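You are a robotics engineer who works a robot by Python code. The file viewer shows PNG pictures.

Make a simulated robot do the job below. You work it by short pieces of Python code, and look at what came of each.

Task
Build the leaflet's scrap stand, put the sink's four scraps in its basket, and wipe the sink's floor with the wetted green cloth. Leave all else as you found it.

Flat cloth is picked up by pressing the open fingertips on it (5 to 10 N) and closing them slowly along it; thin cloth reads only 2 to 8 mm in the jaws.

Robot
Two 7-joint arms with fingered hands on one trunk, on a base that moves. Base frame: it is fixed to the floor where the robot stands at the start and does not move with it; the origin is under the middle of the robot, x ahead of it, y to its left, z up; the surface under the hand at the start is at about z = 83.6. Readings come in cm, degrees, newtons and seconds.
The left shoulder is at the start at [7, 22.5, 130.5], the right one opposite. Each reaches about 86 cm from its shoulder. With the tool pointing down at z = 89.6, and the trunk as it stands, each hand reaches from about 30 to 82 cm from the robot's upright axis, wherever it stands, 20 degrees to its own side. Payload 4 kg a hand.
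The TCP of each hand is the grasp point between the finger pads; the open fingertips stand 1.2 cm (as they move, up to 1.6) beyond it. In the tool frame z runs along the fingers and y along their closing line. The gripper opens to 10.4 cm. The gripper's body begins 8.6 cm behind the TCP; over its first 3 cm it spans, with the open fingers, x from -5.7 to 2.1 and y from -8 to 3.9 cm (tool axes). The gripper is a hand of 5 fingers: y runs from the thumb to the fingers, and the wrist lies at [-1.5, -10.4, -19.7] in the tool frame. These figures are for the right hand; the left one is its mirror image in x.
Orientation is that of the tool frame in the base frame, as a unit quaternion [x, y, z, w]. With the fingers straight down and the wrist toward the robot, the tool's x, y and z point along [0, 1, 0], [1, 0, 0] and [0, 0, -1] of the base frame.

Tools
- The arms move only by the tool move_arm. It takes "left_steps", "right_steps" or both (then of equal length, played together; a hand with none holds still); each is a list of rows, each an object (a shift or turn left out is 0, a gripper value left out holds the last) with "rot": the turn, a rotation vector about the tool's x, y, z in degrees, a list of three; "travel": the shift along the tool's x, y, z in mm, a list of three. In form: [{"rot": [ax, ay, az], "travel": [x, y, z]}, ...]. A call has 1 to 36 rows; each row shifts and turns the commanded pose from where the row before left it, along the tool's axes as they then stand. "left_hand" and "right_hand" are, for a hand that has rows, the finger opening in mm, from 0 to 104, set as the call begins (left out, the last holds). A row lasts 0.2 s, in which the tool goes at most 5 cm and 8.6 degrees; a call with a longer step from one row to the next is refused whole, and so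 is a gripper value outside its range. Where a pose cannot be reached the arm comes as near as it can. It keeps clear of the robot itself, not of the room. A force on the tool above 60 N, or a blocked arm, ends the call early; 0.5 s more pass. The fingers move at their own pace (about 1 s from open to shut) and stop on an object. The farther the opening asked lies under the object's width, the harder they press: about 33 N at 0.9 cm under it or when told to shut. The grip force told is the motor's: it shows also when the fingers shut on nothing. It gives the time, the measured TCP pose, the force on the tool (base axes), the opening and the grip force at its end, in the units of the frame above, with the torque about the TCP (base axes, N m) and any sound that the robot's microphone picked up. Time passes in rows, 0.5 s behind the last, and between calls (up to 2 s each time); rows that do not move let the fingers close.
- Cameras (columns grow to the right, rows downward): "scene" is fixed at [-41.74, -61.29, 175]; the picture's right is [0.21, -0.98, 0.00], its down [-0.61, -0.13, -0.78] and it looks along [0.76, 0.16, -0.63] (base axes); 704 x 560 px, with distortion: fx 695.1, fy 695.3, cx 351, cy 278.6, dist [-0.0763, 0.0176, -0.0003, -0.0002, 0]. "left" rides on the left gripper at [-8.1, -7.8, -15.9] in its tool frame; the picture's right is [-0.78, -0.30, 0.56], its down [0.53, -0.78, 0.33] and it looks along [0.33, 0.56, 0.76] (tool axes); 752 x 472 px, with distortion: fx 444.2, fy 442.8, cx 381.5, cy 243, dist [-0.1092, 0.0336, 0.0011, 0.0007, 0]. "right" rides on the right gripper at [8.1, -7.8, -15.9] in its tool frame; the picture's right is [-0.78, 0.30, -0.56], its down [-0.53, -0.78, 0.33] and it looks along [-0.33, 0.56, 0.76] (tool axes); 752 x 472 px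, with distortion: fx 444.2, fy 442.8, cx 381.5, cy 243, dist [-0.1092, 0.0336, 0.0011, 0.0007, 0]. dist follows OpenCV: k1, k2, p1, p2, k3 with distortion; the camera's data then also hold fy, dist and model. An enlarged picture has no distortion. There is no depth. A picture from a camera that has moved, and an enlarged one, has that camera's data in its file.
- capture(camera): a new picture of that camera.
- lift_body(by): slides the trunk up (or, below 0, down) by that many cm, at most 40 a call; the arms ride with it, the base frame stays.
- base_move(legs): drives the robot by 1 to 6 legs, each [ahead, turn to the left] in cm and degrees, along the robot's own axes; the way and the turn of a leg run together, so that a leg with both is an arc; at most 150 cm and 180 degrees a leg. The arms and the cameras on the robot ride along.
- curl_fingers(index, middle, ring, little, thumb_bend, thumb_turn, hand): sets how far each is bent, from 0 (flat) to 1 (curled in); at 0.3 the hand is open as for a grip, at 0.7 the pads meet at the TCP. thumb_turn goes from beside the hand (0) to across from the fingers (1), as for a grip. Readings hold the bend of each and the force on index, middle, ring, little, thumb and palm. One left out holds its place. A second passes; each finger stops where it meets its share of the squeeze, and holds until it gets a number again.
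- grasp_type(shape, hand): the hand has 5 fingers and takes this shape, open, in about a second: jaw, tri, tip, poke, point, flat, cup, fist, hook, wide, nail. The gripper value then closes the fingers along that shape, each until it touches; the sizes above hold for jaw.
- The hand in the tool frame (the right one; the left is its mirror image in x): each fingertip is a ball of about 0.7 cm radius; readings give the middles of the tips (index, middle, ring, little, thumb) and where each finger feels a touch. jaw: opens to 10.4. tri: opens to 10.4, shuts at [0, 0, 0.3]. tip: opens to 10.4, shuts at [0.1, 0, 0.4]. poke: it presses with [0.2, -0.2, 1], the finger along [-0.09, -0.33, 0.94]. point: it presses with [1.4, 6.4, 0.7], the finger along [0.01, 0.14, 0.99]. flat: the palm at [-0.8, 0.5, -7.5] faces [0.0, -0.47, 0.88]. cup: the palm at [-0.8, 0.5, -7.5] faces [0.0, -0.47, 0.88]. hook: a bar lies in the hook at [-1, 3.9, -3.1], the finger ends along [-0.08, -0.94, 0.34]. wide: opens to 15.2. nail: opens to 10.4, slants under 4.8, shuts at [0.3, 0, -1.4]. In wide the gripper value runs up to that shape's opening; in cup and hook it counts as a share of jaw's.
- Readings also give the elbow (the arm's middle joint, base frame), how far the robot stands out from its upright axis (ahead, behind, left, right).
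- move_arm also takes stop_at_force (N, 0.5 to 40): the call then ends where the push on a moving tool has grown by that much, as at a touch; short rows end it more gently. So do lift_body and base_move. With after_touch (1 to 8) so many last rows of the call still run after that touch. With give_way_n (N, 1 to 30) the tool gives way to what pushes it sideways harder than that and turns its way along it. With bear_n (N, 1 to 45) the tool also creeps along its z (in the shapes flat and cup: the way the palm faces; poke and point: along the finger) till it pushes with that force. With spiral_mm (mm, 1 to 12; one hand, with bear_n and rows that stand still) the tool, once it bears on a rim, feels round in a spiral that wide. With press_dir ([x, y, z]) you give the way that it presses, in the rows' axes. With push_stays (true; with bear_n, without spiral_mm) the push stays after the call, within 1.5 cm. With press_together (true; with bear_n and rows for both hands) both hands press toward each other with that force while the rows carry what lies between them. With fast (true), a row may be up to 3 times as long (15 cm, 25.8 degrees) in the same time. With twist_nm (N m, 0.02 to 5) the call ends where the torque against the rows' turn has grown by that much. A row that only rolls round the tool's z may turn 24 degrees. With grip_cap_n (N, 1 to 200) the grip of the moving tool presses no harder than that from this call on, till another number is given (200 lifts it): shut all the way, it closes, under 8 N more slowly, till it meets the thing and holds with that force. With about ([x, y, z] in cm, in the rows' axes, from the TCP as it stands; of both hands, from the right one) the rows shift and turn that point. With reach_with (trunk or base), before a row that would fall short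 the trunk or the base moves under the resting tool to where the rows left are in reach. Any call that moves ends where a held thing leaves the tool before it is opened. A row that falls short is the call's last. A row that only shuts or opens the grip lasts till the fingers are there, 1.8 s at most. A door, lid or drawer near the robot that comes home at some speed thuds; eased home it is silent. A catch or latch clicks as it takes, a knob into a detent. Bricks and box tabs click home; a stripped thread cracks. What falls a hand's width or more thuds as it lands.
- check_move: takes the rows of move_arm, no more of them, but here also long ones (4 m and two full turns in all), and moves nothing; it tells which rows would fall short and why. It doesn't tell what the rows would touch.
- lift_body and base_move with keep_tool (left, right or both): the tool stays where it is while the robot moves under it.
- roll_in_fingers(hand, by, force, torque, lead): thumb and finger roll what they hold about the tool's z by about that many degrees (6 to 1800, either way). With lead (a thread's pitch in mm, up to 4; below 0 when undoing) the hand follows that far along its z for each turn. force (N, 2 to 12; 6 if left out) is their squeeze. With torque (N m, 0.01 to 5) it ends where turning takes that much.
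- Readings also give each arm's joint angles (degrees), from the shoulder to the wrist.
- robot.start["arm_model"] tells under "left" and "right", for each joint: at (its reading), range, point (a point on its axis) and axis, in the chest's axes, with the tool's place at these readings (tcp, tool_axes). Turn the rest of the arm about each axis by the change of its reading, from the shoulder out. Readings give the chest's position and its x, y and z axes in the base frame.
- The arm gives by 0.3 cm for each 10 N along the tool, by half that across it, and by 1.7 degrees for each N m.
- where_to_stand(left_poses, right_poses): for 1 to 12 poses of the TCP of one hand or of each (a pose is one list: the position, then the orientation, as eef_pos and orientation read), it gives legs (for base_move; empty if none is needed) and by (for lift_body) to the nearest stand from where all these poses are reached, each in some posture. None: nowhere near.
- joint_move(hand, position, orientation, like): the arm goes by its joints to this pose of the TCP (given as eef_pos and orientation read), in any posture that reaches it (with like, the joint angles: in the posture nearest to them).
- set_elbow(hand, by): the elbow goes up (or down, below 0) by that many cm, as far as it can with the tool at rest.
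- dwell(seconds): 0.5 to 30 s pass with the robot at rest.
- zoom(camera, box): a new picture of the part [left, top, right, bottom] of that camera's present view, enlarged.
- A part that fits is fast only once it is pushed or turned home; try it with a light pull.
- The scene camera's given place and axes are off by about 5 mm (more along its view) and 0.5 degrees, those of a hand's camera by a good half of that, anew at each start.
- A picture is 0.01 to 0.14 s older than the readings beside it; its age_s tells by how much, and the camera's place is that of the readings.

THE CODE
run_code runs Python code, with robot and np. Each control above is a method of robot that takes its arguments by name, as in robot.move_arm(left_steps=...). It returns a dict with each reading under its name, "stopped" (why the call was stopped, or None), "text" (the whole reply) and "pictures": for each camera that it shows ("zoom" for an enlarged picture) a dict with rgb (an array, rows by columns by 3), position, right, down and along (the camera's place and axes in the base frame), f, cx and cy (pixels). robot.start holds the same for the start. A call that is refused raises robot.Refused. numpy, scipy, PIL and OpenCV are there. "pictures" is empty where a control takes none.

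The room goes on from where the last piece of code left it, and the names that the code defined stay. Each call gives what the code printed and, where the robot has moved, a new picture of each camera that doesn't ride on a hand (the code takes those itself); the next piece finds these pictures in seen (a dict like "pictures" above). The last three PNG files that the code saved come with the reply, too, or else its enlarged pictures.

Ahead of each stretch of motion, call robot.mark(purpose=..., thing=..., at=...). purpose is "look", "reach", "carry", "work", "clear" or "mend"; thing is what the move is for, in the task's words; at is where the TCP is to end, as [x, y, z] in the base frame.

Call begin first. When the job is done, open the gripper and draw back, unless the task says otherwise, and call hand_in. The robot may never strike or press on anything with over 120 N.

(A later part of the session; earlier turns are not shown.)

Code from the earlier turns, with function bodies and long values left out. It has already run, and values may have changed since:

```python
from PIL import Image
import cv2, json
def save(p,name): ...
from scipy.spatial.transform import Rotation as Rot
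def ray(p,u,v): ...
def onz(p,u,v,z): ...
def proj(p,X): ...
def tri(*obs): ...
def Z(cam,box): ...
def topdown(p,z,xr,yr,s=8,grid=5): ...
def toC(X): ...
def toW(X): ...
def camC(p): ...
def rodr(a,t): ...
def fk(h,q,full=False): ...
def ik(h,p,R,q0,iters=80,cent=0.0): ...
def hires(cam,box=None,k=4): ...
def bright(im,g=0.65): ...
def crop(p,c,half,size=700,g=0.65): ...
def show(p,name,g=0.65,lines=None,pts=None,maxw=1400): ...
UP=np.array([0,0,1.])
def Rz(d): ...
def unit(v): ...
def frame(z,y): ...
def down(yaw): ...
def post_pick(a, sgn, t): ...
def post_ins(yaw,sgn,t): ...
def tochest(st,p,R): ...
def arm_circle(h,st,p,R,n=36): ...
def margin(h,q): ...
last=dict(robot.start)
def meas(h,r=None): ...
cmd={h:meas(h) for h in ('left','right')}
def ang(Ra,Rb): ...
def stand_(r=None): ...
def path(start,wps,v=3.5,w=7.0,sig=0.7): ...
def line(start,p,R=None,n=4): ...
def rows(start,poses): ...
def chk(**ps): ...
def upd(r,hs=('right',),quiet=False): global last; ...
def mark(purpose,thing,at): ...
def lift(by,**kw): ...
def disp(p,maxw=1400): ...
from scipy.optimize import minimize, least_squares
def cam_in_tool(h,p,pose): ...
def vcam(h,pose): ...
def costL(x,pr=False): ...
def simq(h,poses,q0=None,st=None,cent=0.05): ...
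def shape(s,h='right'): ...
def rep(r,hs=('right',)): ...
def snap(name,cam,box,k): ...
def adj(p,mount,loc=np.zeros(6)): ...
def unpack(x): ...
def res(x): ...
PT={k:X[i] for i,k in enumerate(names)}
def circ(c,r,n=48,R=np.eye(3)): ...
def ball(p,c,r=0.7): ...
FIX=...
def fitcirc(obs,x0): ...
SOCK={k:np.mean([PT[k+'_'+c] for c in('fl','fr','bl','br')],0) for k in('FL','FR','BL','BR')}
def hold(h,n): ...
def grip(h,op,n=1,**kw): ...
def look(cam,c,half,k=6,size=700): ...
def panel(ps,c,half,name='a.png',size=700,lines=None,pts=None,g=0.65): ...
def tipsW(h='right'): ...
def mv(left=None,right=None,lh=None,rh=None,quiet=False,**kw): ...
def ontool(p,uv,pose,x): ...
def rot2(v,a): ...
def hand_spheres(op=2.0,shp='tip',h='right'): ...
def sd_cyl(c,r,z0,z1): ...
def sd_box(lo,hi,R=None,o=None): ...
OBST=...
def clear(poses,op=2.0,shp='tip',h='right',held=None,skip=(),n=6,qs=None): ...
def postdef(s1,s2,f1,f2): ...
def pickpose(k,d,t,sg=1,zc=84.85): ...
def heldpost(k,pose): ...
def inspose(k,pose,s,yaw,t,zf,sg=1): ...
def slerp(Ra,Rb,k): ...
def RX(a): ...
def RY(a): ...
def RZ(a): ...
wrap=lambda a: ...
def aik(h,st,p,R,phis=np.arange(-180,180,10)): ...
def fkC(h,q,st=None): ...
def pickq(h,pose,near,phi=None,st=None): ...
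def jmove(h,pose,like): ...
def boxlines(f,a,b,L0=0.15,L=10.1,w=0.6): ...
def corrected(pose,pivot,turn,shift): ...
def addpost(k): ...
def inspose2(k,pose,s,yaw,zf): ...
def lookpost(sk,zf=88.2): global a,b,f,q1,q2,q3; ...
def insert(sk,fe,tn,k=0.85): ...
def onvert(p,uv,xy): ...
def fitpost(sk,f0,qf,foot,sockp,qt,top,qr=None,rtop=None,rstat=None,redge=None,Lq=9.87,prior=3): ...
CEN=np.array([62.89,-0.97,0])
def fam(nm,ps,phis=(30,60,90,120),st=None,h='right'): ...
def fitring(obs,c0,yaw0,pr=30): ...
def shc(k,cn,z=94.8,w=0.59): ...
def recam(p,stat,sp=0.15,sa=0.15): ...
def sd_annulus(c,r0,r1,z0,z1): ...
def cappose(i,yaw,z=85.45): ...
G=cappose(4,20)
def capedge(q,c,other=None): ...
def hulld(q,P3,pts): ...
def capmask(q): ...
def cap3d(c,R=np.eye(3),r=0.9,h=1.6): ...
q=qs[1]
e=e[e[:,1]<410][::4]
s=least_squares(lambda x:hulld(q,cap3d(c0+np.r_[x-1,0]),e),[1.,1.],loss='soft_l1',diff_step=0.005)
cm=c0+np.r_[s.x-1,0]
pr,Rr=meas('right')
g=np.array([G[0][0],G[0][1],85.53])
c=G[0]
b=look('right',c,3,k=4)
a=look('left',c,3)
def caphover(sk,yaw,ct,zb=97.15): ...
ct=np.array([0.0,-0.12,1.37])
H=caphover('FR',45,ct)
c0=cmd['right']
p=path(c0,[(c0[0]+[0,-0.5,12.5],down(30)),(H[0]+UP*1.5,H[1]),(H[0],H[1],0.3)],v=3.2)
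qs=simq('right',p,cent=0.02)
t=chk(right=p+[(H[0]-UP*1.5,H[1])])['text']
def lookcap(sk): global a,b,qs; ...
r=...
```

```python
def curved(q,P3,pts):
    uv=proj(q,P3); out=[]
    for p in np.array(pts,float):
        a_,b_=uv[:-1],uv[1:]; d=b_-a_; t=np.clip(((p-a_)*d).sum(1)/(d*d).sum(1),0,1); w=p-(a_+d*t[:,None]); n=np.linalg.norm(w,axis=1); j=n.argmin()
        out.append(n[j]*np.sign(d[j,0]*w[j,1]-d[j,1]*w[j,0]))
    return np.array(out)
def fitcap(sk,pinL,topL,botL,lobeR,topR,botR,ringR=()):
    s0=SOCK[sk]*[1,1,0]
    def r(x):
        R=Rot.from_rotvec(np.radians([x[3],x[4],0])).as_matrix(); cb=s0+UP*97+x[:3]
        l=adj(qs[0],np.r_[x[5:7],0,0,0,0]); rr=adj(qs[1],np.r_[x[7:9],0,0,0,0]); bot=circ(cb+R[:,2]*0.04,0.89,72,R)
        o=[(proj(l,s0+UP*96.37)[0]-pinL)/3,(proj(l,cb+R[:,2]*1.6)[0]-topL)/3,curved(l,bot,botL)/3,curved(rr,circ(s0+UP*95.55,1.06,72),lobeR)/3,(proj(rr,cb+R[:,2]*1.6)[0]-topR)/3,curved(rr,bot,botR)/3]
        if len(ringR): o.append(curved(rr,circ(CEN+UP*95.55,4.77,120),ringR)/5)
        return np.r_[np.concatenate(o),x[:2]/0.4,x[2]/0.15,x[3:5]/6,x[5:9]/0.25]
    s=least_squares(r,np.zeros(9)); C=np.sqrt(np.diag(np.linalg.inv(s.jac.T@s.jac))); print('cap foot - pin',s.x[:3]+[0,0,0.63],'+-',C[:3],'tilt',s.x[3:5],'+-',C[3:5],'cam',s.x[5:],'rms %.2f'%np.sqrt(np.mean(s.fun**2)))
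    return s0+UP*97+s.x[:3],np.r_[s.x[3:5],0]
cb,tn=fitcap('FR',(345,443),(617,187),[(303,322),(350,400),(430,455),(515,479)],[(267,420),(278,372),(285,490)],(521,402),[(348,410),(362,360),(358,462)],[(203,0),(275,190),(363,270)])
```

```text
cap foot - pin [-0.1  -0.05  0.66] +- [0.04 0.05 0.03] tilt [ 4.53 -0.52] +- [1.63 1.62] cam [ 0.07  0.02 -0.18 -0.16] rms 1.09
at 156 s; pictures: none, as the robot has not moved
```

```python
def putcap(sk,cb,tn,F=9):
    tgt=SOCK[sk]*[1,1,0]+UP*96.65; c1=corrected(cmd['right'],cb,tn*0.9,tgt-cb)
    p=line(cmd['right'],*c1,n=2); p+=line(p[-1],c1[0]-UP*1.5,n=7)
    r=mv(right=p,stop_at_force=F); print('cap foot z by the hand',96.65+meas('right')[0][2]-c1[0][2],r['right_fingertips'])
    c=SOCK[sk]*[1,1,0]+UP*96.4; a=look('left',c,3.2); q=crop(a,c,2.5,800); show(q,'a.png',g=0.5,lines=[circ([*SOCK[sk][:2],95.55],1.06),circ([*SOCK[sk][:2],97.15],0.6)]); return q
mark('work','scrap stand: cap 1',H[0]-UP*1.5)
q=putcap('FR',cb,tn)
```

```text
t=158.6  chest z 128.4
  > right_touch: [[0.09, 0.93, 0.62], -, -, -, [-0.13, -0.96, 0.19]]
  > right joints allow a turn about the tool's z of: [130.0, -10.0]
  > heard: snap
  right p [58.51 -5.2  96.81] d_cmd [0.08 0.11 0.18] rot [ 0.18 -0.13 -0.16] F [-0.64 -1.63  5.5 ] T [ 0.03 -0.03 -0.02] w 1.62 g 6.9
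    ff [9.6, 0.1, 0.0, 0.0, 7.4, 0.1] q [70.7, 103.1, -97.2, 124.4, 53.7, -37.9, 38.6] elb [ 40.18 -37.84 129.98]
cap foot z by the hand 95.33178952898984 [[0.13, 1.24, 0.28], [-0.78, -0.25, -5.9], [-2.48, -0.53, -6.61], [-3.73, -0.63, -6.96], [0.05, -1.59, 0.22]]
at 159 s; pictures: scene, a.png
```

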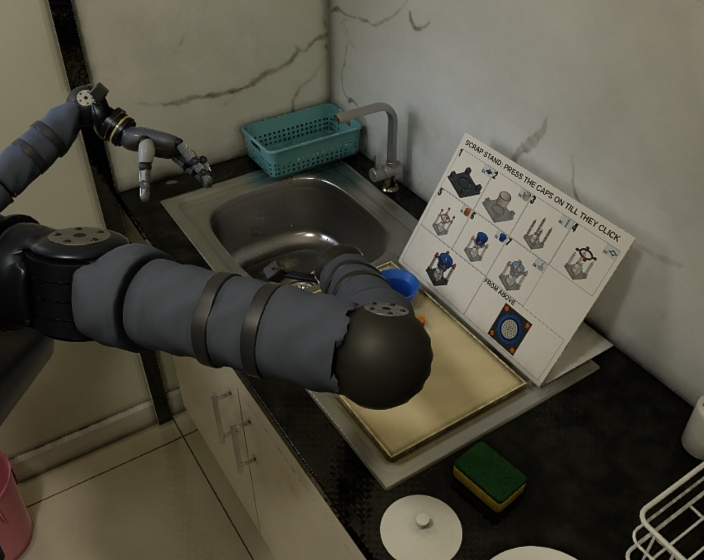

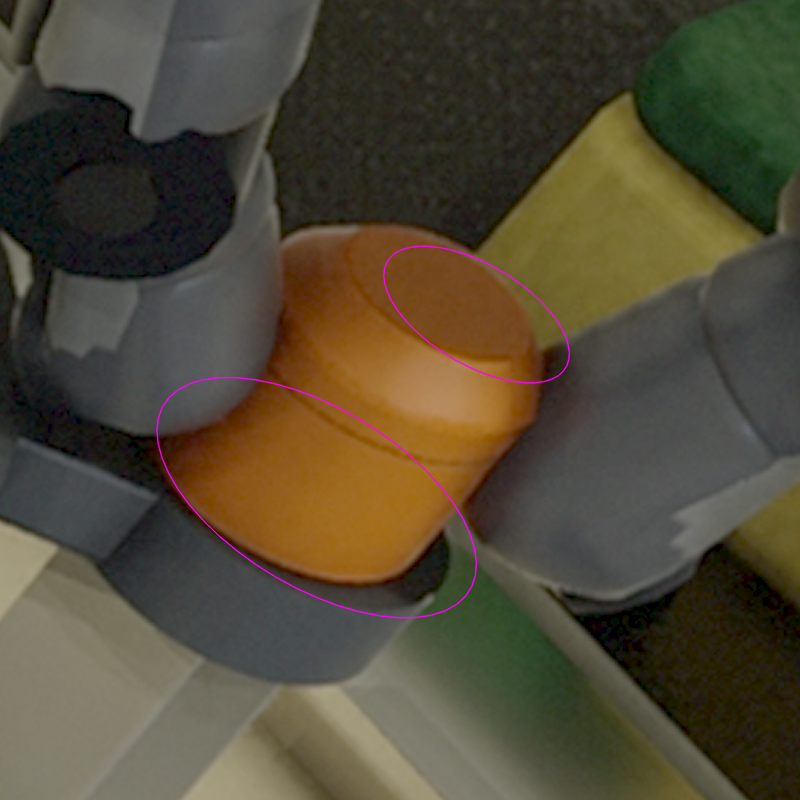

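```python
for k in SOCK:
    OBST['lobe'+k]=sd_cyl(SOCK[k],1.1,94.8,95.55); s=SOCK[k]; OBST['post'+k]=sd_box([s[0]-.6,s[1]-.6,87],[s[0]+.6,s[1]+.6,94.8]); OBST['pin'+k]=sd_cyl(s,0.36,95,96.4)
def capon(k,i): OBST['pin'+k]=sd_cyl(SOCK[k],0.9,95.5,97.15); OBST.pop('cap%d'%i)
capon('FR',4)
for i in (1,2,3): OBST['cap%d'%i]=sd_cyl(PT['cap%d'%i],0.9,84,85.6)
for yaw in (-15,-22,-30,-38,-45):
    print(yaw,clear([cappose(3,yaw,85.5)],2.5,skip=('counter','cap3'),n=4))
G=cappose(3,-30,85.53); c0=cmd['right']
p=path(c0,[(c0[0]+UP*3,c0[1],0.7),(np.array([74.8,-1.2,100.]),down(-20)),(G[0]+[0.3,-0.5,9],G[1]),(G[0]+UP*2.2,G[1],0.6)])
qs=simq('right',p+[G],cent=0.02); print(len(p),qs[::3].round(),clear(p[2:],2.6,qs=qs[2:],n=4)); print(chk(right=p+[G])['text'][:200])
```

```text
-15 [('cap2', (0.3, 'f0tip', 0)), ('ringtop', (1.06, 'palm', 0)), ('lobeBR', (1.42, 'palm', 0)), ('pinBR', (1.6, 'palm', 0))]
-22 [('cap2', (0.57, 'f0tip', 0)), ('ringtop', (0.88, 'palm', 0)), ('lobeBL', (1.48, 'palm', 0)), ('pinBL', (1.55, 'palm', 0))]
-30 [('ringtop', (0.79, 'palm', 0)), ('cap2', (0.9, 'f0tip', 0)), ('pinBL', (1.25, 'wrist', 0)), ('lobeBL', (1.44, 'palm', 0))]
-38 [('ringtop', (0.74, 'palm', 0)), ('pinBL', (1.11, 'wrist', 0)), ('cap2', (1.24, 'f0tip', 0)), ('lobeBL', (1.37, 'palm', 0))]
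-45 [('ringtop', (0.77, 'palm', 0)), ('pinBL', (1.11, 'wrist', 0)), ('lobeBL', (1.24, 'palm', 0)), ('cap2', (1.53, 'f0tip', 0))]
18 [[ 68. 103. -95. 125.  54. -37.  39.   0.]
 [ 65. 102. -86. 124.  54. -45.  48.   0.]
 [ 63.  93. -80. 116.  48. -59.  70.   0.]
 [ 61.  82. -74. 105.  46. -73.  84.   0.]
 [ 58.  70. -71.  91.  42. -82.  98.   0.]
 [ 51.  64. -71.  84.  37. -78. 104.   0.]
 [ 46.  61. -68.  80.  34. -75. 105.   0.]] [('pinFR', (1.21, 'thumbtip', 0)), ('cap3', (1.31, 'thumbtip', 15)), ('lobeBL', (1.87, 'thumb', 15)), ('cap2', (1.91, 'f0tip', 15))]
every row is in reach
right fingertips at the last pose, as now bent (base frame): [[52.8, -54.2, 85.3], [51.5, -53.0, 91.5], [49.8, -53.3, 92.1], [48.7, -53.5, 92.6], [52.0, -51.5, 85.4]]
at 159 s; pictures: scene
```

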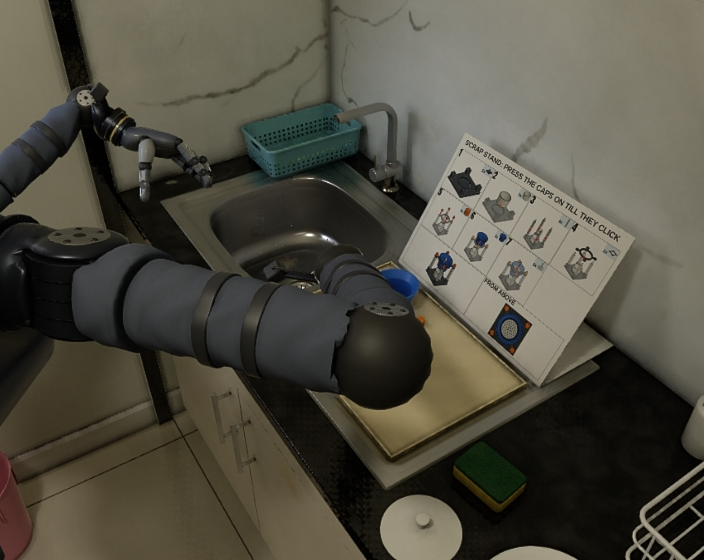

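```python
def capintool(i,b,cut=0.9):
    c0=np.array([*PT['cap%d'%i][:2],84.15]); q=crop(b,c0+UP*0.8,3,600); e=capedge(q,c0)[::4]
    s=least_squares(lambda x:hulld(q,cap3d(c0+np.r_[x-1,0]),e),[1.,1.],loss='cauchy',f_scale=2,diff_step=0.005); cm=c0+np.r_[s.x-1,0]; pr,Rr=meas('right')
    print('cap',cm,'in tool',Rr.T@(cm-pr),'res %.1f'%np.median(np.abs(s.fun)),last['right_fingertips'][0],last['right_fingertips'][4]); return Rr.T@(cm-pr)
mark('clear','scrap stand: cap 1',c0[0]+UP*3)
mark('reach','scrap stand: cap 2',G[0])
r=mv(right=hold('right',2)+p,rh=28)
b=look('right',G[0],5,k=3); capintool(3,b)
c=np.array([69,1,95.]); a=look('left',c,11,k=4); s=look('scene',c,11,k=4)
Image.fromarray(np.hstack([show(crop(a,c,10,700),None),show(crop(s,c,10,700),None),show(crop(b,G[0],4.5,700),None)])).save('a.png')
```

```text
t=164.2  chest z 128.7
  > right joints allow a turn about the tool's z of: [80.0, -60.0]
  right p [74.57 -0.37 87.7 ] d_cmd [-0.08  0.12 -0.03] rot [0.   0.   0.17] F [-0.64  0.64  0.  ] T [ 0.04 -0.02 -0.03] w 2.89 g 0.0
    ff [0.0, 0.0, 0.0, 0.0, 0.0, 0.0] q [64.9, 63.7, -92.9, 82.2, 42.8, -72.2, 110.8] elb [ 51.66 -20.77 121.67]
cap [74.68 -0.52 84.15] in tool [-0.08  0.17  3.55] res 0.8 [0.01, 2.13, 0.37] [0.0, -2.2, 0.25]
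at 164 s; pictures: scene
```

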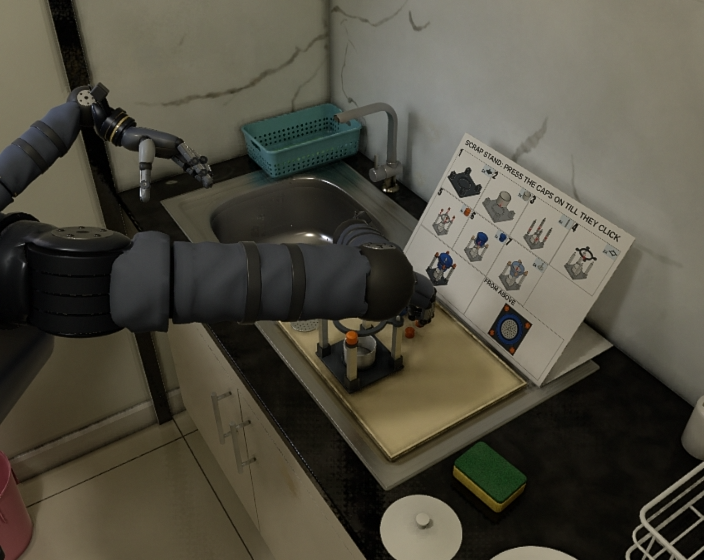

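View /workdir/runs/start0/a.png

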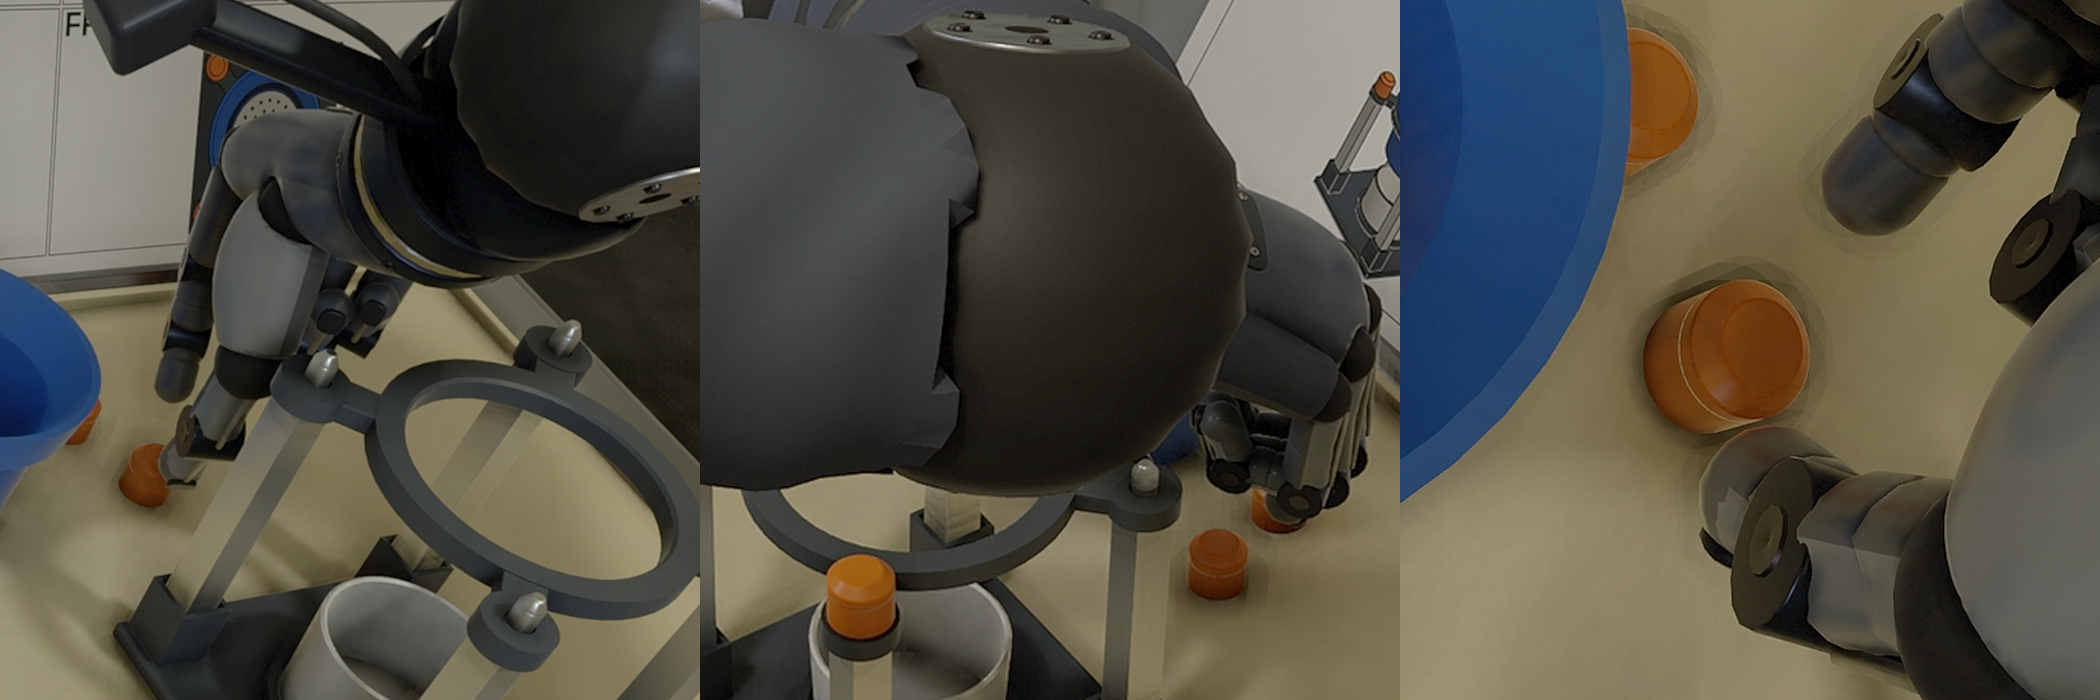

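```python
def takecap(G,dxy):
    g=G[0]+G[1]@np.array([dxy[0],dxy[1],0]); g[2]=85.53
    p=line(cmd['right'],g+UP*0.6,n=3)+[(g+UP*0.25,G[1]),(g,G[1])]
    r=mv(right=p,stop_at_force=3.5)
    if cmd['right'][0][2]>85.7: return False
    r=grip('right',0,n=3,grip_cap_n=7); print(r['right_fingertips'])
    return r['right_finger forces'][0]>3 and r['right_finger forces'][4]>3
ct=np.array([0.0,-0.12,1.37])
def captilt(yaw,tl=3.5): return down(yaw)@RX(np.radians(tl))
# in the first cap's pinch the top leaned toward the thumb; lean the hand the other way
print(Rot.from_matrix(cmd['right'][1]).as_quat(), Rot.from_matrix(captilt(45)@down(45).T).as_rotvec(degrees=True))
ok=takecap(G,(-0.05,0.15)); print(ok)
if ok:
    H=caphover('FL',20,ct); c0=cmd['right']
    p=path(c0,[(c0[0]+[0.3,-0.3,13],down(-24)),(np.array([66,1.5,100.3]),down(0)),(H[0]+UP*1.3,H[1]),(H[0],H[1],0.3)],v=3.2)
    qs=simq('right',p,cent=0.02); print(len(p),qs[-1],clear(p[1:],1.8,qs=qs[1:],n=3,skip=('counter','cap3'),held=(np.array([[0,0,0.5]]),1.2))); t=chk(right=p+[(H[0]-UP*1.5,H[1])])['text']; print(t[:100])
```

```text
[ 0.87  0.5  -0.    0.  ] [-2.47  2.47  0.  ]
t=165.7  chest z 128.7
  > right joints allow a turn about the tool's z of: [80.0, -60.0]
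  right p [74.63 -0.58 85.56] d_cmd [-0.13  0.03  0.03] rot [0.   0.   0.17] F [ 0.28  0.42 -0.2 ] T [ 0.03 -0.03 -0.06] w 2.89 g 0.0
    ff [0.1, 0.1, 0.1, 0.0, 0.0, 0.1] q [62.6, 62.2, -93.1, 79.6, 41.8, -69.7, 111.9] elb [ 51.7  -20.19 120.85]
t=167.2  chest z 128.7
  > left_mean force: [-0.31, 0.33, -0.03]
  > right_mean force: [0.3, 0.03, -0.09]
  > right_touch: [[0.22, 0.69, 0.35], -, -, -, [0.09, -0.99, 0.14]]
  > right joints allow a turn about the tool's z of: [80.0, -60.0]
  right p [74.63 -0.61 85.59] d_cmd [-0.13  0.    0.06] rot [0.   0.   0.17] F [ 1.13  0.71 -0.5 ] T [ 0.    0.   -0.04] w 1.58 g 3.0
    ff [5.5, 0.0, 0.1, 0.1, 5.6, 0.0] q [62.6, 62.3, -93.1, 79.6, 41.8, -69.8, 112.0] elb [ 51.54 -20.12 120.91]
[[0.08, 1.24, 0.44], [-0.8, -0.21, -5.34], [-2.53, -0.8, -6.0], [-3.59, -0.65, -6.56], [0.06, -1.6, 0.19]]
True
15 [ 49.99  84.92 -70.52 128.09  36.65 -66.68  81.97   0.  ] [('pinFL', (0.42, 'held', 13)), ('lobeFL', (1.27, 'held', 13)), ('ringtop', (1.8, 'held', 13))]
every row is in reach
right fingertips at the last pose, as now bent (base frame): [[45.0, -39.0, 96
at 167 s; pictures: scene
```

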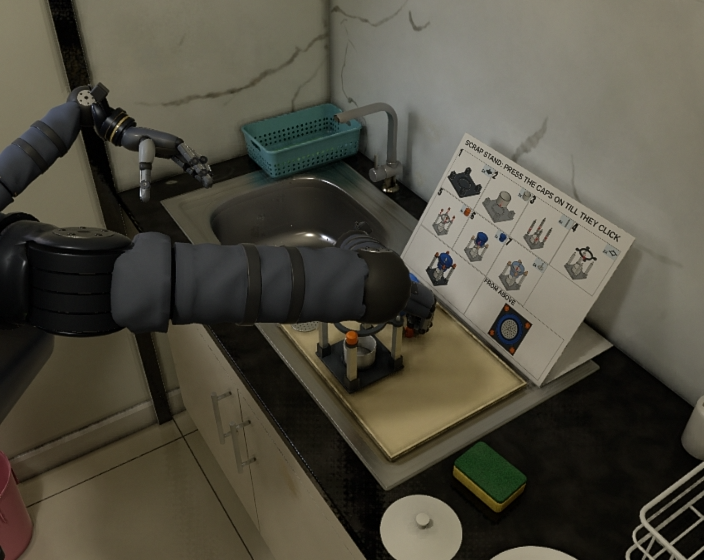

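```python
def caphover(sk,yaw,ct,zb=97.15):
    R=captilt(yaw,3); return np.array([*SOCK[sk][:2],zb])-R@ct,R
ct=np.array([0.05,-0.08,1.38]); H=caphover('FL',20,ct)
p=path(c0,[(c0[0]+[0.3,-0.3,13],down(-24)),(np.array([66,1.5,100.3]),down(0)),(H[0]+UP*1.3,H[1]),(H[0],H[1],0.3)],v=3.2)
mark('carry','scrap stand: cap 2',H[0]-UP*1.5)
r=mv(right=p); lookcap('FL')
```

```text
t=170.5  chest z 128.2
  > right_touch: [[0.25, 0.7, 0.49], -, -, -, [0.08, -1.02, 0.32]]
  > right joints allow a turn about the tool's z of: [100.0, -230.0]
  right p [58.33  3.77 98.36] d_cmd [-0.14  0.08 -0.16] rot [ 0.25  0.05 -0.27] F [0.  0.  0.3] T [-0.01 -0.01 -0.03] w 1.45 g 3.3
    ff [2.9, 0.0, 0.0, 0.1, 2.8, 0.1] q [71.0, 84.9, -90.0, 126.8, 42.4, -66.4, 80.2] elb [ 47.12 -30.53 126.77]
at 171 s; pictures: scene, a.png
```

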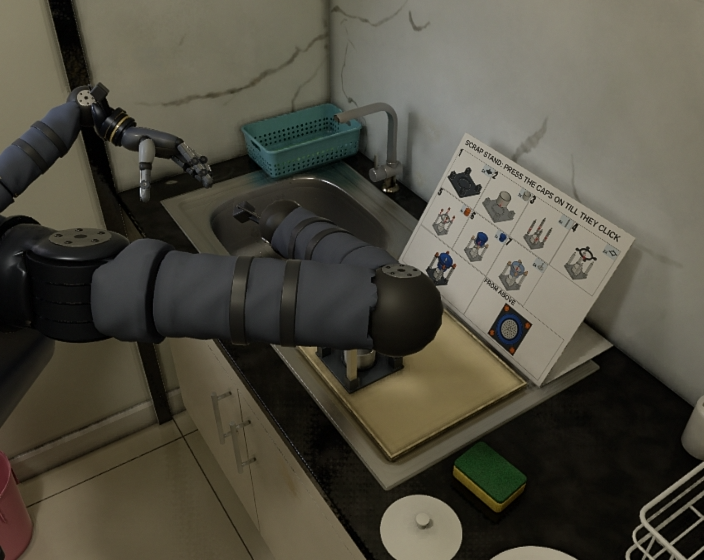

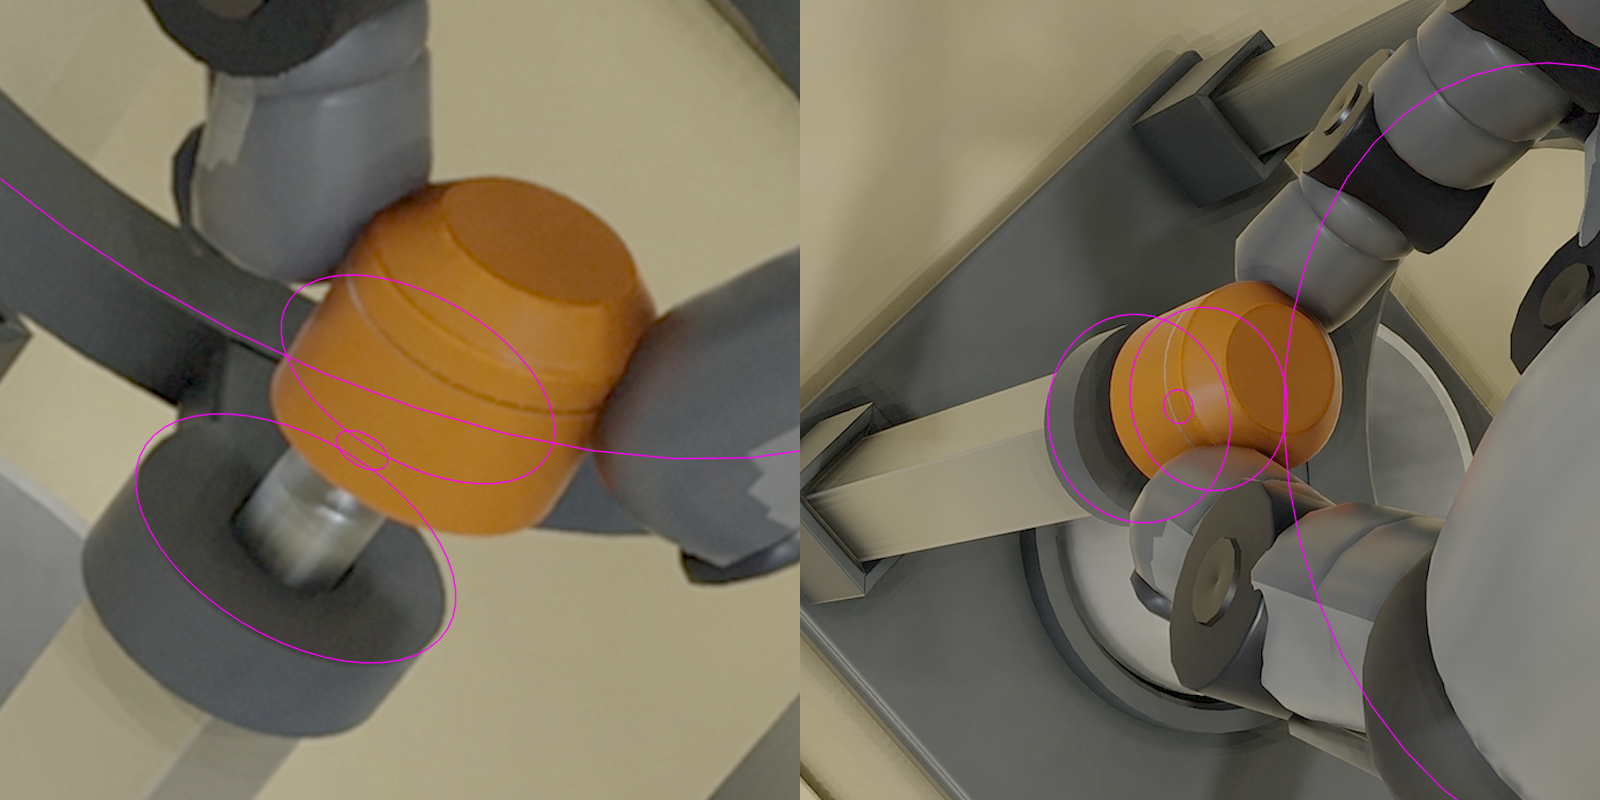

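```python
cb,tn=fitcap('FL',(359,454),(537,243),[(272,400),(320,472),(400,521),(490,533)],[(273,400),(283,350),(292,470)],(481,370),[(311,397),(325,343),(330,458)])
```

```text
cap foot - pin [-0.36  0.26  0.51] +- [0.04 0.04 0.04] tilt [0.5  4.72] +- [1.46 1.57] cam [ 0.04 -0.03 -0.22  0.04] rms 0.67
at 171 s; pictures: none, as the robot has not moved
```

```python
def putcap(sk,cb,tn,F=9):
    tgt=SOCK[sk]*[1,1,0]+UP*96.7; c1=corrected(cmd['right'],cb,tn*0.9,tgt-cb)
    p=line(cmd['right'],*c1,n=3); p+=line(p[-1],c1[0]-UP*1.5,n=7)
    r=mv(right=p,stop_at_force=F); print('cap foot z by the hand',96.7+meas('right')[0][2]-c1[0][2],r['right_fingertips'])
    c=SOCK[sk]*[1,1,0]+UP*96.4; a=look('left',c,3.2); q=crop(a,c,2.5,800); show(q,'a.png',g=0.5,lines=[circ([*SOCK[sk][:2],95.55],1.06),circ([*SOCK[sk][:2],97.15],0.6)]); return q
mark('work','scrap stand: cap 2',H[0]-UP*1.5)
q=putcap('FL',cb,tn)
```

```text
t=173.0  chest z 128.2
  > right_touch: [[0.23, 0.78, 0.4], -, -, -, [0.12, -1.06, 0.32]]
  > right joints allow a turn about the tool's z of: [100.0, -230.0]
  > heard: snap
  right p [58.71  3.59 97.09] d_cmd [0.   0.14 0.21] rot [0.01 0.11 0.14] F [ 0.   -0.14  3.2 ] T [0.04 0.01 0.01] w 1.49 g 6.1
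    ff [3.8, 0.1, 0.0, 0.0, 3.8, 0.0] q [68.1, 84.2, -91.6, 127.5, 33.6, -66.3, 84.5] elb [ 47.54 -30.37 126.01]
cap foot z by the hand 95.40776033208195 [[0.08, 1.24, 0.44], [-0.92, -0.31, -5.4], [-2.49, -0.62, -6.17], [-3.63, -0.71, -6.75], [0.1, -1.61, 0.22]]
at 173 s; pictures: scene, a.png
```

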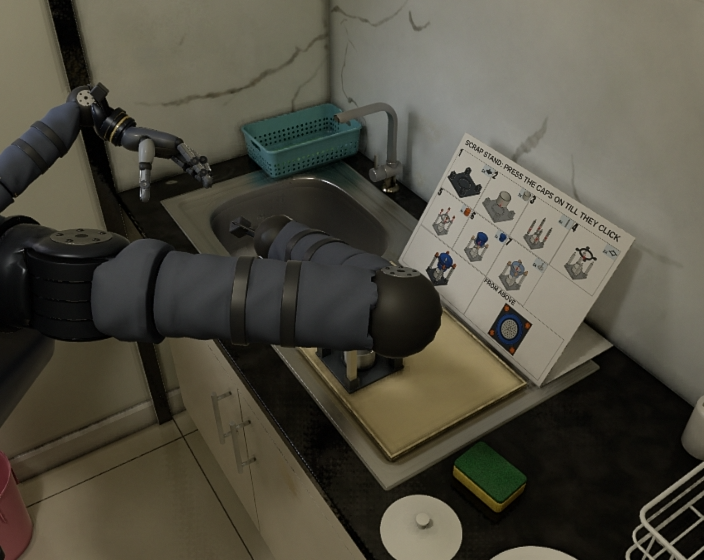

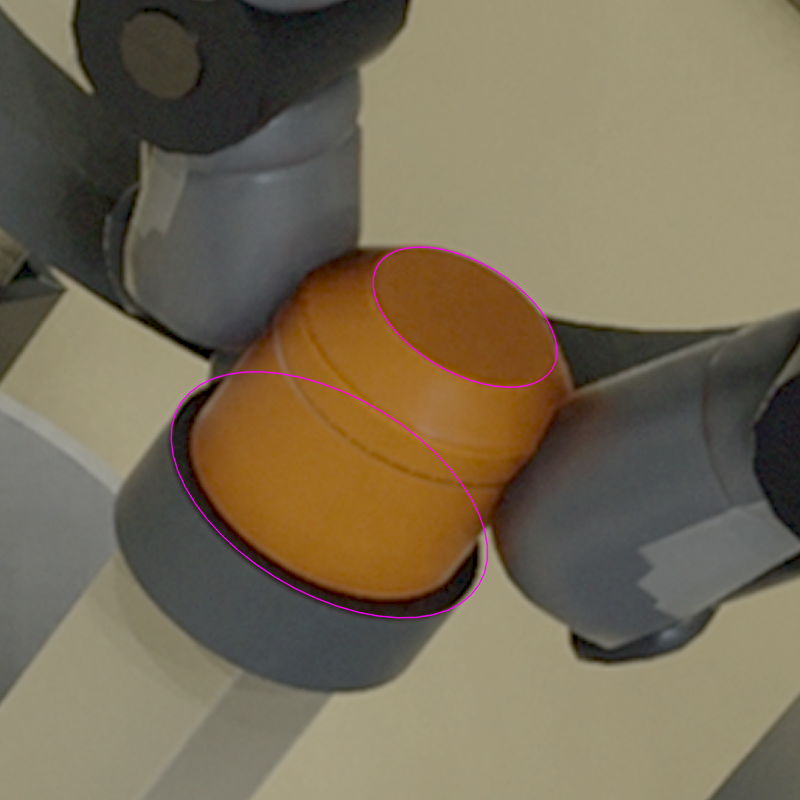

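```python
capon('FL',3)
G=cappose(2,-2,85.53); c0=cmd['right']; print(clear([G],2.8,skip=('counter','cap2'),n=4))
p=path(c0,[(c0[0]+UP*3,c0[1],0.7),(np.array([76.5,0,100.]),down(0)),(G[0]+[0,-0.6,9],G[1]),(G[0]+UP*2.2,G[1],0.6)])
qs=simq('right',p+[G],cent=0.02); cl=clear(p[2:],2.8,qs=qs[2:],n=4); print(len(p),qs[-1].round(),cl); t=chk(right=p+[G])['text']; print(t[:100])
if t.startswith('every') and cl[0][1][0]>0.6:
    mark('clear','scrap stand: cap 2',c0[0]+UP*3)
    mark('reach','scrap stand: cap 3',G[0])
    r=mv(right=hold('right',2)+p,rh=28)
    b=look('right',G[0],5,k=3); d=capintool(2,b); show(crop(b,G[0],4.5,600),'a.png')
```

```text
[('basket', (1.6, 'thumb', 0)), ('ringtop', (2.63, 'wrist', 0)), ('basket_lo', (2.64, 'thumb', 0)), ('pinBL', (2.89, 'wrist', 0))]
14 [ 47.  64. -69.  75.  37. -53.  78.   0.] [('pinFL', (1.35, 'thumbtip', 0)), ('cap2', (1.36, 'thumbtip', 11)), ('basket', (1.67, 'thumb', 11)), ('counter', (2.63, 'thumbtip', 11))]
every row is in reach
right fingertips at the last pose, as now bent (base frame): [[56.7, -55.4, 85
t=177.5  chest z 128.5
  > right joints allow a turn about the tool's z of: [90.0, -30.0]
  right p [78.07  1.11 87.73] d_cmd [-0.08  0.26  0.  ] rot [ 0.05  0.11 -0.08] F [ 0.85  0.   -0.1 ] T [-0.01 -0.01 -0.01] w 2.85 g 0.0
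    ff [0.0, 0.0, 0.0, 0.0, 0.1, 0.1] q [65.5, 66.4, -93.8, 77.7, 43.2, -50.1, 84.1] elb [ 51.17 -22.13 121.94]
cap [78.15  1.05 84.15] in tool [-0.06  0.09  3.58] res 2.1 [0.01, 2.06, 0.35] [-0.06, -2.15, 0.37]
at 178 s; pictures: scene, a.png
```

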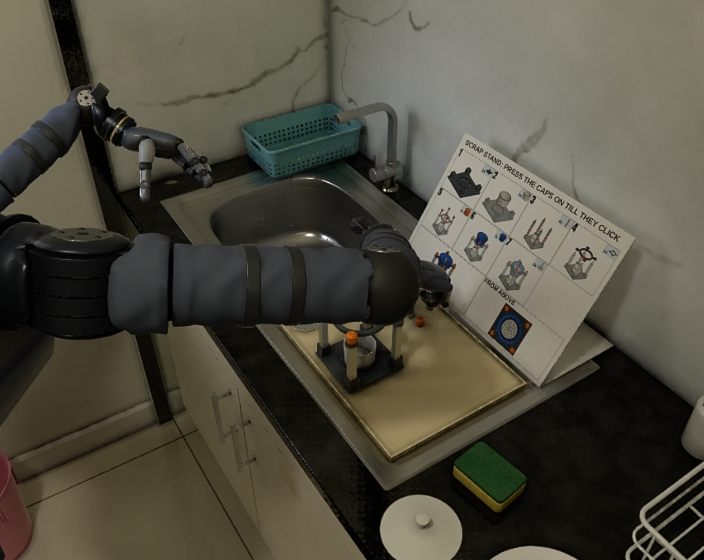

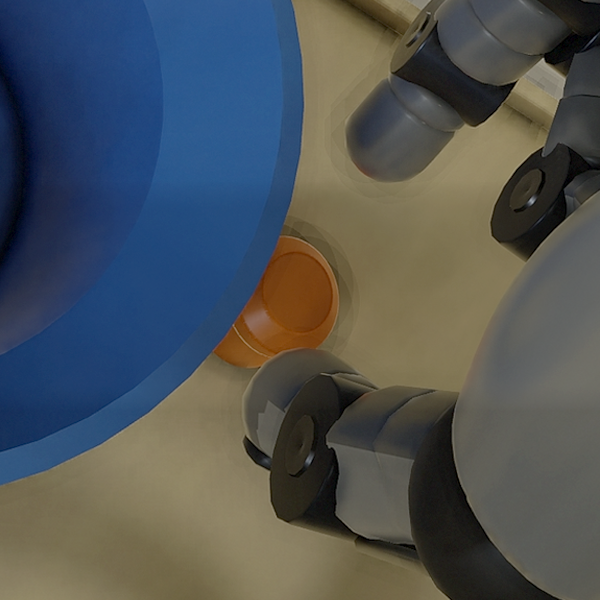

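```python
ok=takecap(G,(-0.05,0.08)); print(ok)
if ok:
    ct=np.array([0.03,-0.12,1.42]); H=caphover('BR',5,ct,97.2); c0=cmd['right']
    p=path(c0,[(c0[0]+[-0.5,-1,13.3],down(0)),(H[0]+UP*1.4,H[1]),(H[0],H[1],0.3)],v=3.2)
    qs=simq('right',p,cent=0.02); cl=clear(p[1:],1.8,qs=qs[1:],n=3,skip=('counter','cap2','pinBR'),held=(np.array([[0,0,0.5]]),1.2)); print(cl); t=chk(right=p+[(H[0]-UP*1.5,H[1])])['text']; print(t[:100])
    if t.startswith('every') and cl[0][1][0]>0.6:
        mark('carry','scrap stand: cap 3',H[0]-UP*1.5)
        r=mv(right=p); lookcap('BR')
```

```text
t=179.0  chest z 128.5
  > right joints allow a turn about the tool's z of: [80.0, -30.0]
  right p [78.28  0.7  85.43] d_cmd [ 0.06 -0.1  -0.1 ] rot [ 0.05  0.11 -0.08] F [ 0.64 -0.21  0.1 ] T [0.01 0.04 0.03] w 2.85 g 0.0
    ff [0.0, 0.0, 0.1, 0.1, 0.0, 0.1] q [62.9, 64.6, -93.9, 74.5, 42.0, -47.4, 85.5] elb [ 51.36 -21.46 120.98]
t=180.5  chest z 128.5
  > left_mean force: [0.18, 0.05, 0.04]
  > right_mean force: [0.02, -0.14, 0.3]
  > right_touch: [[0.02, 0.7, 0.34], -, -, -, [0.09, -1.03, 0.19]]
  > right joints allow a turn about the tool's z of: [80.0, -30.0]
  right p [78.31  0.68 85.48] d_cmd [ 0.08 -0.12 -0.05] rot [ 0.05  0.11 -0.08] F [0.35 0.21 0.4 ] T [0.   0.   0.02] w 1.45 g 7.5
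    ff [6.3, 0.1, 0.1, 0.0, 6.3, 0.0] q [62.9, 64.7, -93.9, 74.5, 42.0, -47.4, 85.5] elb [ 51.36 -21.46 120.98]
[[0.11, 1.17, 0.38], [-0.84, -0.33, -5.35], [-2.61, -0.73, -6.09], [-3.57, -0.68, -6.62], [0.03, -1.57, 0.32]]
True
[('lobeBR', (1.36, 'held', 10)), ('basket', (1.69, 'held', 0)), ('ringtop', (1.98, 'held', 10))]
every row is in reach
right fingertips at the last pose, as now bent (base frame): [[44.8, -52.5, 96
t=183.2  chest z 128.4
  > right_touch: [[0.03, 0.78, 0.33], -, -, -, [0.11, -1.01, 0.18]]
  > right joints allow a turn about the tool's z of: [120.0, -210.0]
  right p [67.54 -5.67 98.66] d_cmd [-0.11 -0.04  0.05] rot [-0.1   0.07 -0.2 ] F [-0.21  0.35  0.2 ] T [0.01 0.   0.02] w 1.45 g 7.5
    ff [6.2, 0.1, 0.0, 0.0, 6.2, 0.1] q [71.5, 92.9, -89.8, 113.1, 48.9, -60.0, 75.6] elb [ 44.35 -34.25 128.18]
at 183 s; pictures: scene, a.png
```

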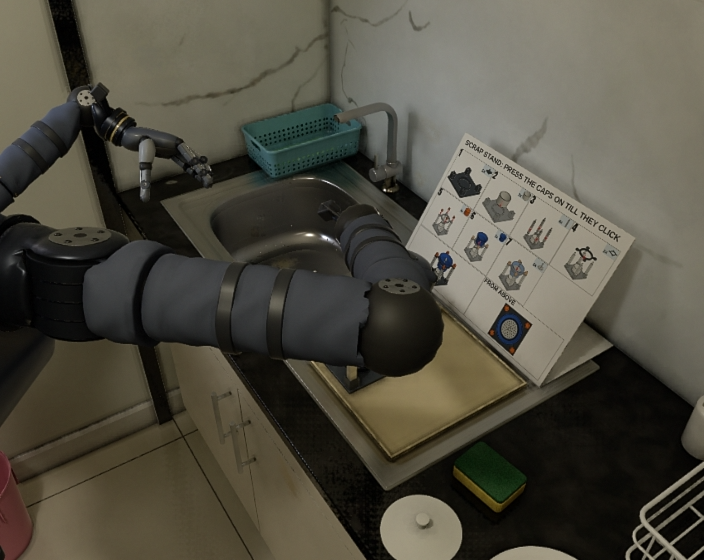

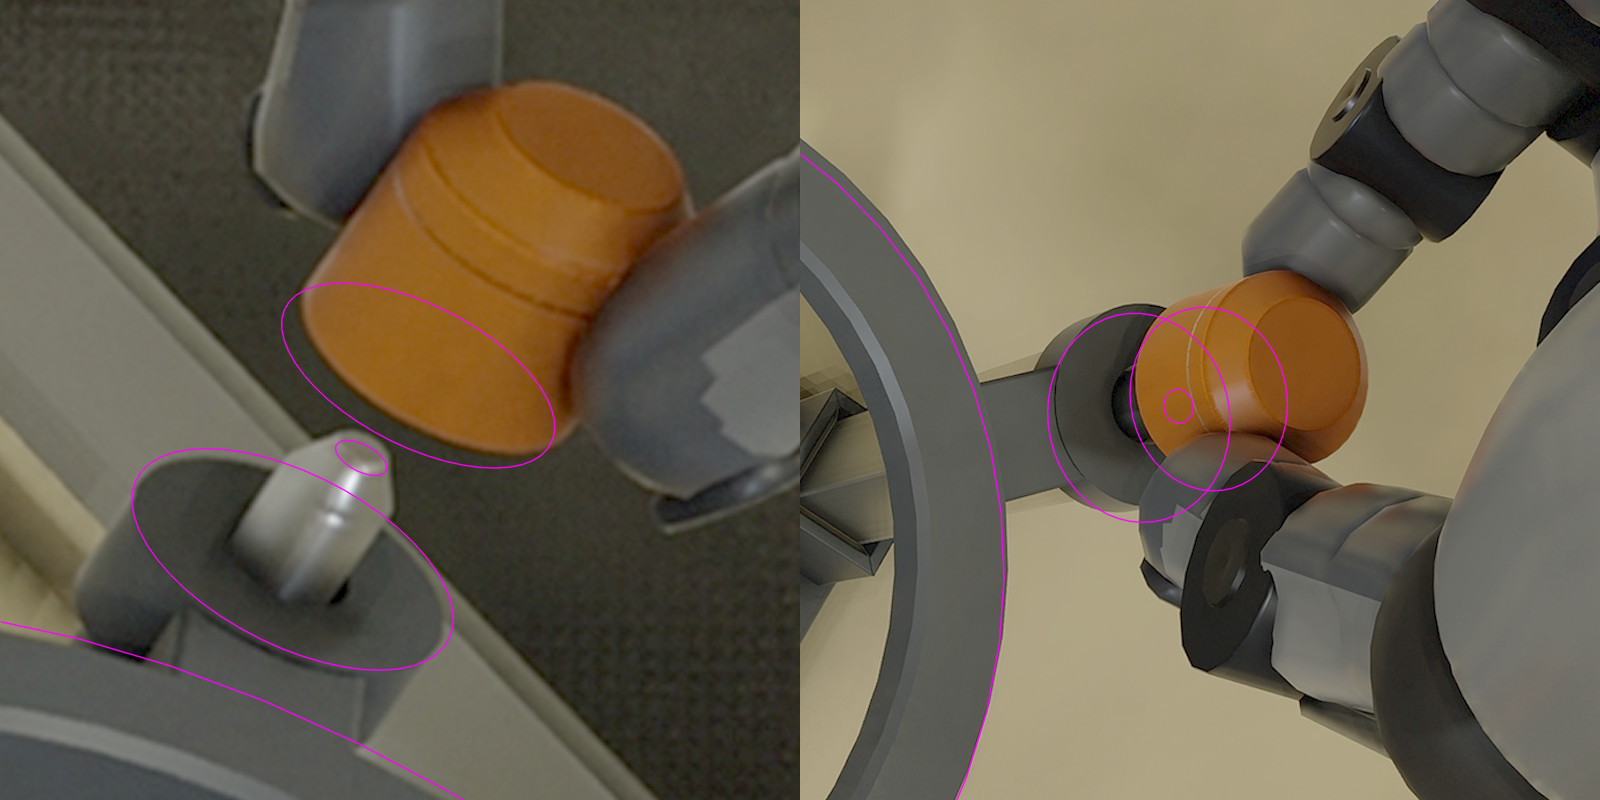

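```python
cb,tn=fitcap('BR',(364,452),(588,146),[(303,310),(345,385),(430,438),(510,454)],[(255,400),(285,330),(340,304),(275,470),(330,510)],(503,364),[(335,375),(345,330),(355,445)],[(126,270),(207,570),(172,770)])
if np.abs(cb[:2]-SOCK['BR'][:2]).max()<0.5:
    mark('work','scrap stand: cap 3',H[0]-UP*1.5)
    q=putcap('BR',cb,tn)
```

```text
cap foot - pin [-0.1   0.11  0.79] +- [0.04 0.04 0.04] tilt [ 1.24 -0.49] +- [1.47 1.69] cam [-0.02  0.01 -0.06  0.11] rms 0.83
t=185.6  chest z 128.4
  > right_touch: [[0.02, 0.74, 0.32], -, -, -, [0.1, -1.03, 0.23]]
  > right joints allow a turn about the tool's z of: [120.0, -210.0]
  > heard: snap
  right p [67.68 -5.61 96.77] d_cmd [-0.08  0.11  0.12] rot [ 0.41 -0.03 -0.19] F [-0.    0.28  2.8 ] T [0.03 0.01 0.05] w 1.45 g 7.3
    ff [6.3, 0.1, 0.1, 0.0, 6.4, 0.0] q [69.8, 91.4, -90.9, 111.3, 47.5, -58.4, 76.7] elb [ 44.8  -33.52 127.98]
cap foot z by the hand 95.315794918375 [[0.11, 1.17, 0.38], [-0.75, -0.24, -5.94], [-2.51, -0.45, -6.55], [-3.73, -0.49, -7.04], [0.03, -1.57, 0.32]]
at 186 s; pictures: scene, a.png
```

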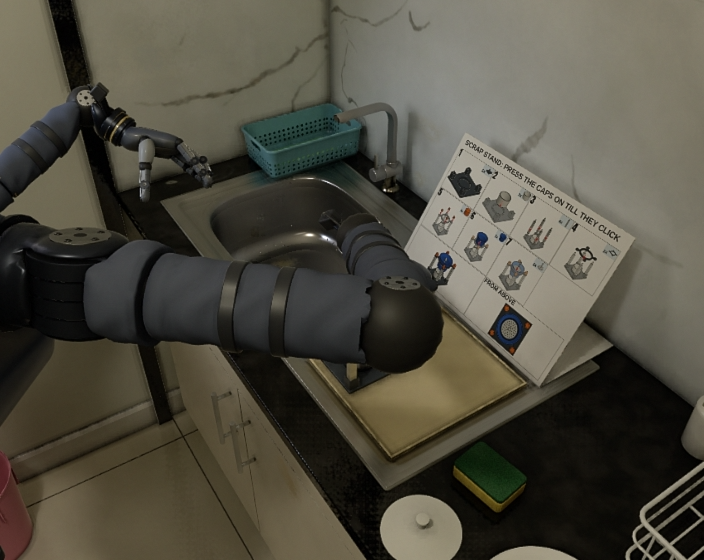

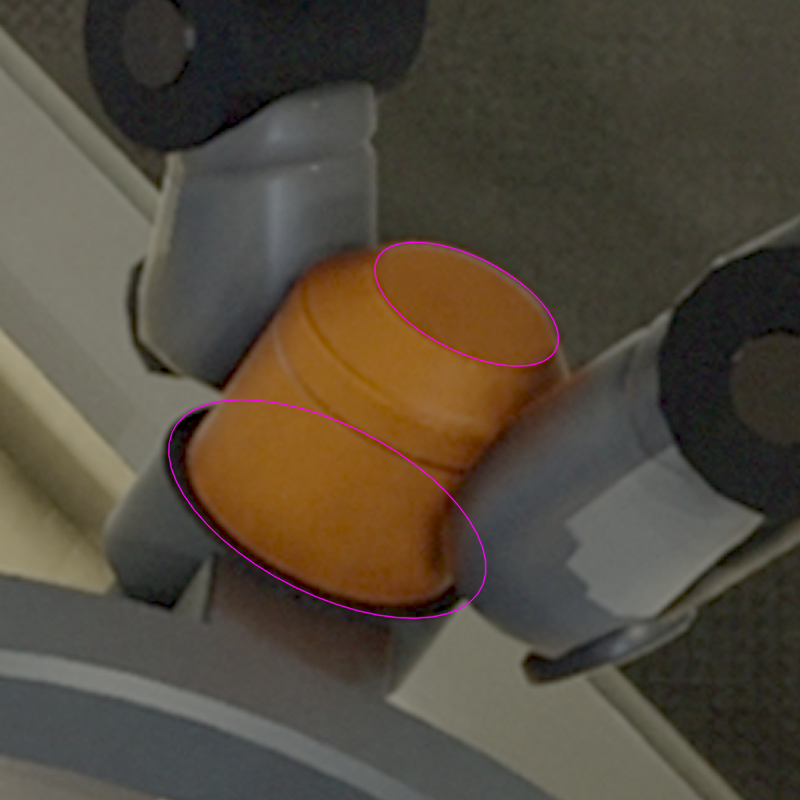

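```python
capon('BR',2)
for yaw in (0,10,25,40): print(yaw,clear([cappose(1,yaw,85.53)],2.8,skip=('counter','cap1'),n=3))
G=cappose(1,5,85.53); c0=cmd['right']
p=path(c0,[(c0[0]+UP*3.2,c0[1],0.7),(np.array([67.4,13.5,100.]),G[1]),(G[0]+[0,0,9],G[1]),(G[0]+UP*2.2,G[1],0.6)])
qs=simq('right',p+[G],cent=0.02); cl=clear(p[2:],2.8,qs=qs[2:],n=4); print(len(p),qs[-1].round(),cl); t=chk(right=p+[G])['text']; print(t[:100])
if t.startswith('every') and cl[0][1][0]>0.6:
    mark('clear','scrap stand: cap 3',c0[0]+UP*3)
    mark('reach','scrap stand: cap 4',G[0])
    r=mv(right=hold('right',2)+p,rh=28)
    b=look('right',G[0],5,k=3); d=capintool(1,b); show(crop(b,G[0],4.5,600),'a.png')
    # the hand camera passes the sink here
    SK1=snap('SK1','right',[0,0,420,300],3); show(SK1,'b.png')
```

```text
0 [('basket', (1.82, 'f3', 0)), ('sievedisc', (1.87, 'thumbtip', 0)), ('sieve', (2.09, 'thumb', 0))]
10 [('basket', (1.29, 'f3', 0)), ('sievedisc', (1.84, 'thumbtip', 0)), ('sieve', (2.01, 'thumb', 0))]
25 [('basket', (0.93, 'f3', 0)), ('sievedisc', (1.96, 'thumbtip', 0)), ('basket_lo', (2.11, 'f3', 0))]
40 [('basket', (1.16, 'f3', 0)), ('rimL', (2.07, 'f0tip', 0)), ('sievedisc', (2.26, 'thumbtip', 0))]
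14 [ 49.  52. -72.  88.  27. -68.  88.   0.] [('cap1', (1.36, 'thumbtip', 11)), ('pinBR', (1.89, 'thumbtip', 0)), ('basket', (1.98, 'f3', 11)), ('sieve', (2.62, 'thumb', 11))]
every row is in reach
right fingertips at the last pose, as now bent (base frame): [[59.0, -38.1, 85
t=190.0  chest z 128.6
  > right joints allow a turn about the tool's z of: [110.0, -50.0]
  right p [67.48 14.47 87.85] d_cmd [-0.03 -0.17  0.12] rot [ 0.12  0.32 -0.2 ] F [ 0.28 -0.28 -0.4 ] T [-0.04 -0.01 -0.02] w 2.83 g 0.0
    ff [0.0, 0.1, 0.0, 0.0, 0.0, 0.0] q [66.6, 54.8, -94.5, 90.3, 35.1, -65.2, 96.4] elb [ 52.68 -15.88 120.29]
cap [67.39 14.71 84.15] in tool [ 0.23 -0.05  3.7 ] res 0.9 [0.0, 2.14, 0.36] [-0.02, -2.22, 0.34]
SK1 cam in cmd tool [  7.96  -7.78 -16.  ] [-0.14 -0.17  0.08] in read tool [  8.14  -7.86 -15.82]
at 190 s; pictures: scene, a.png, b.png
```

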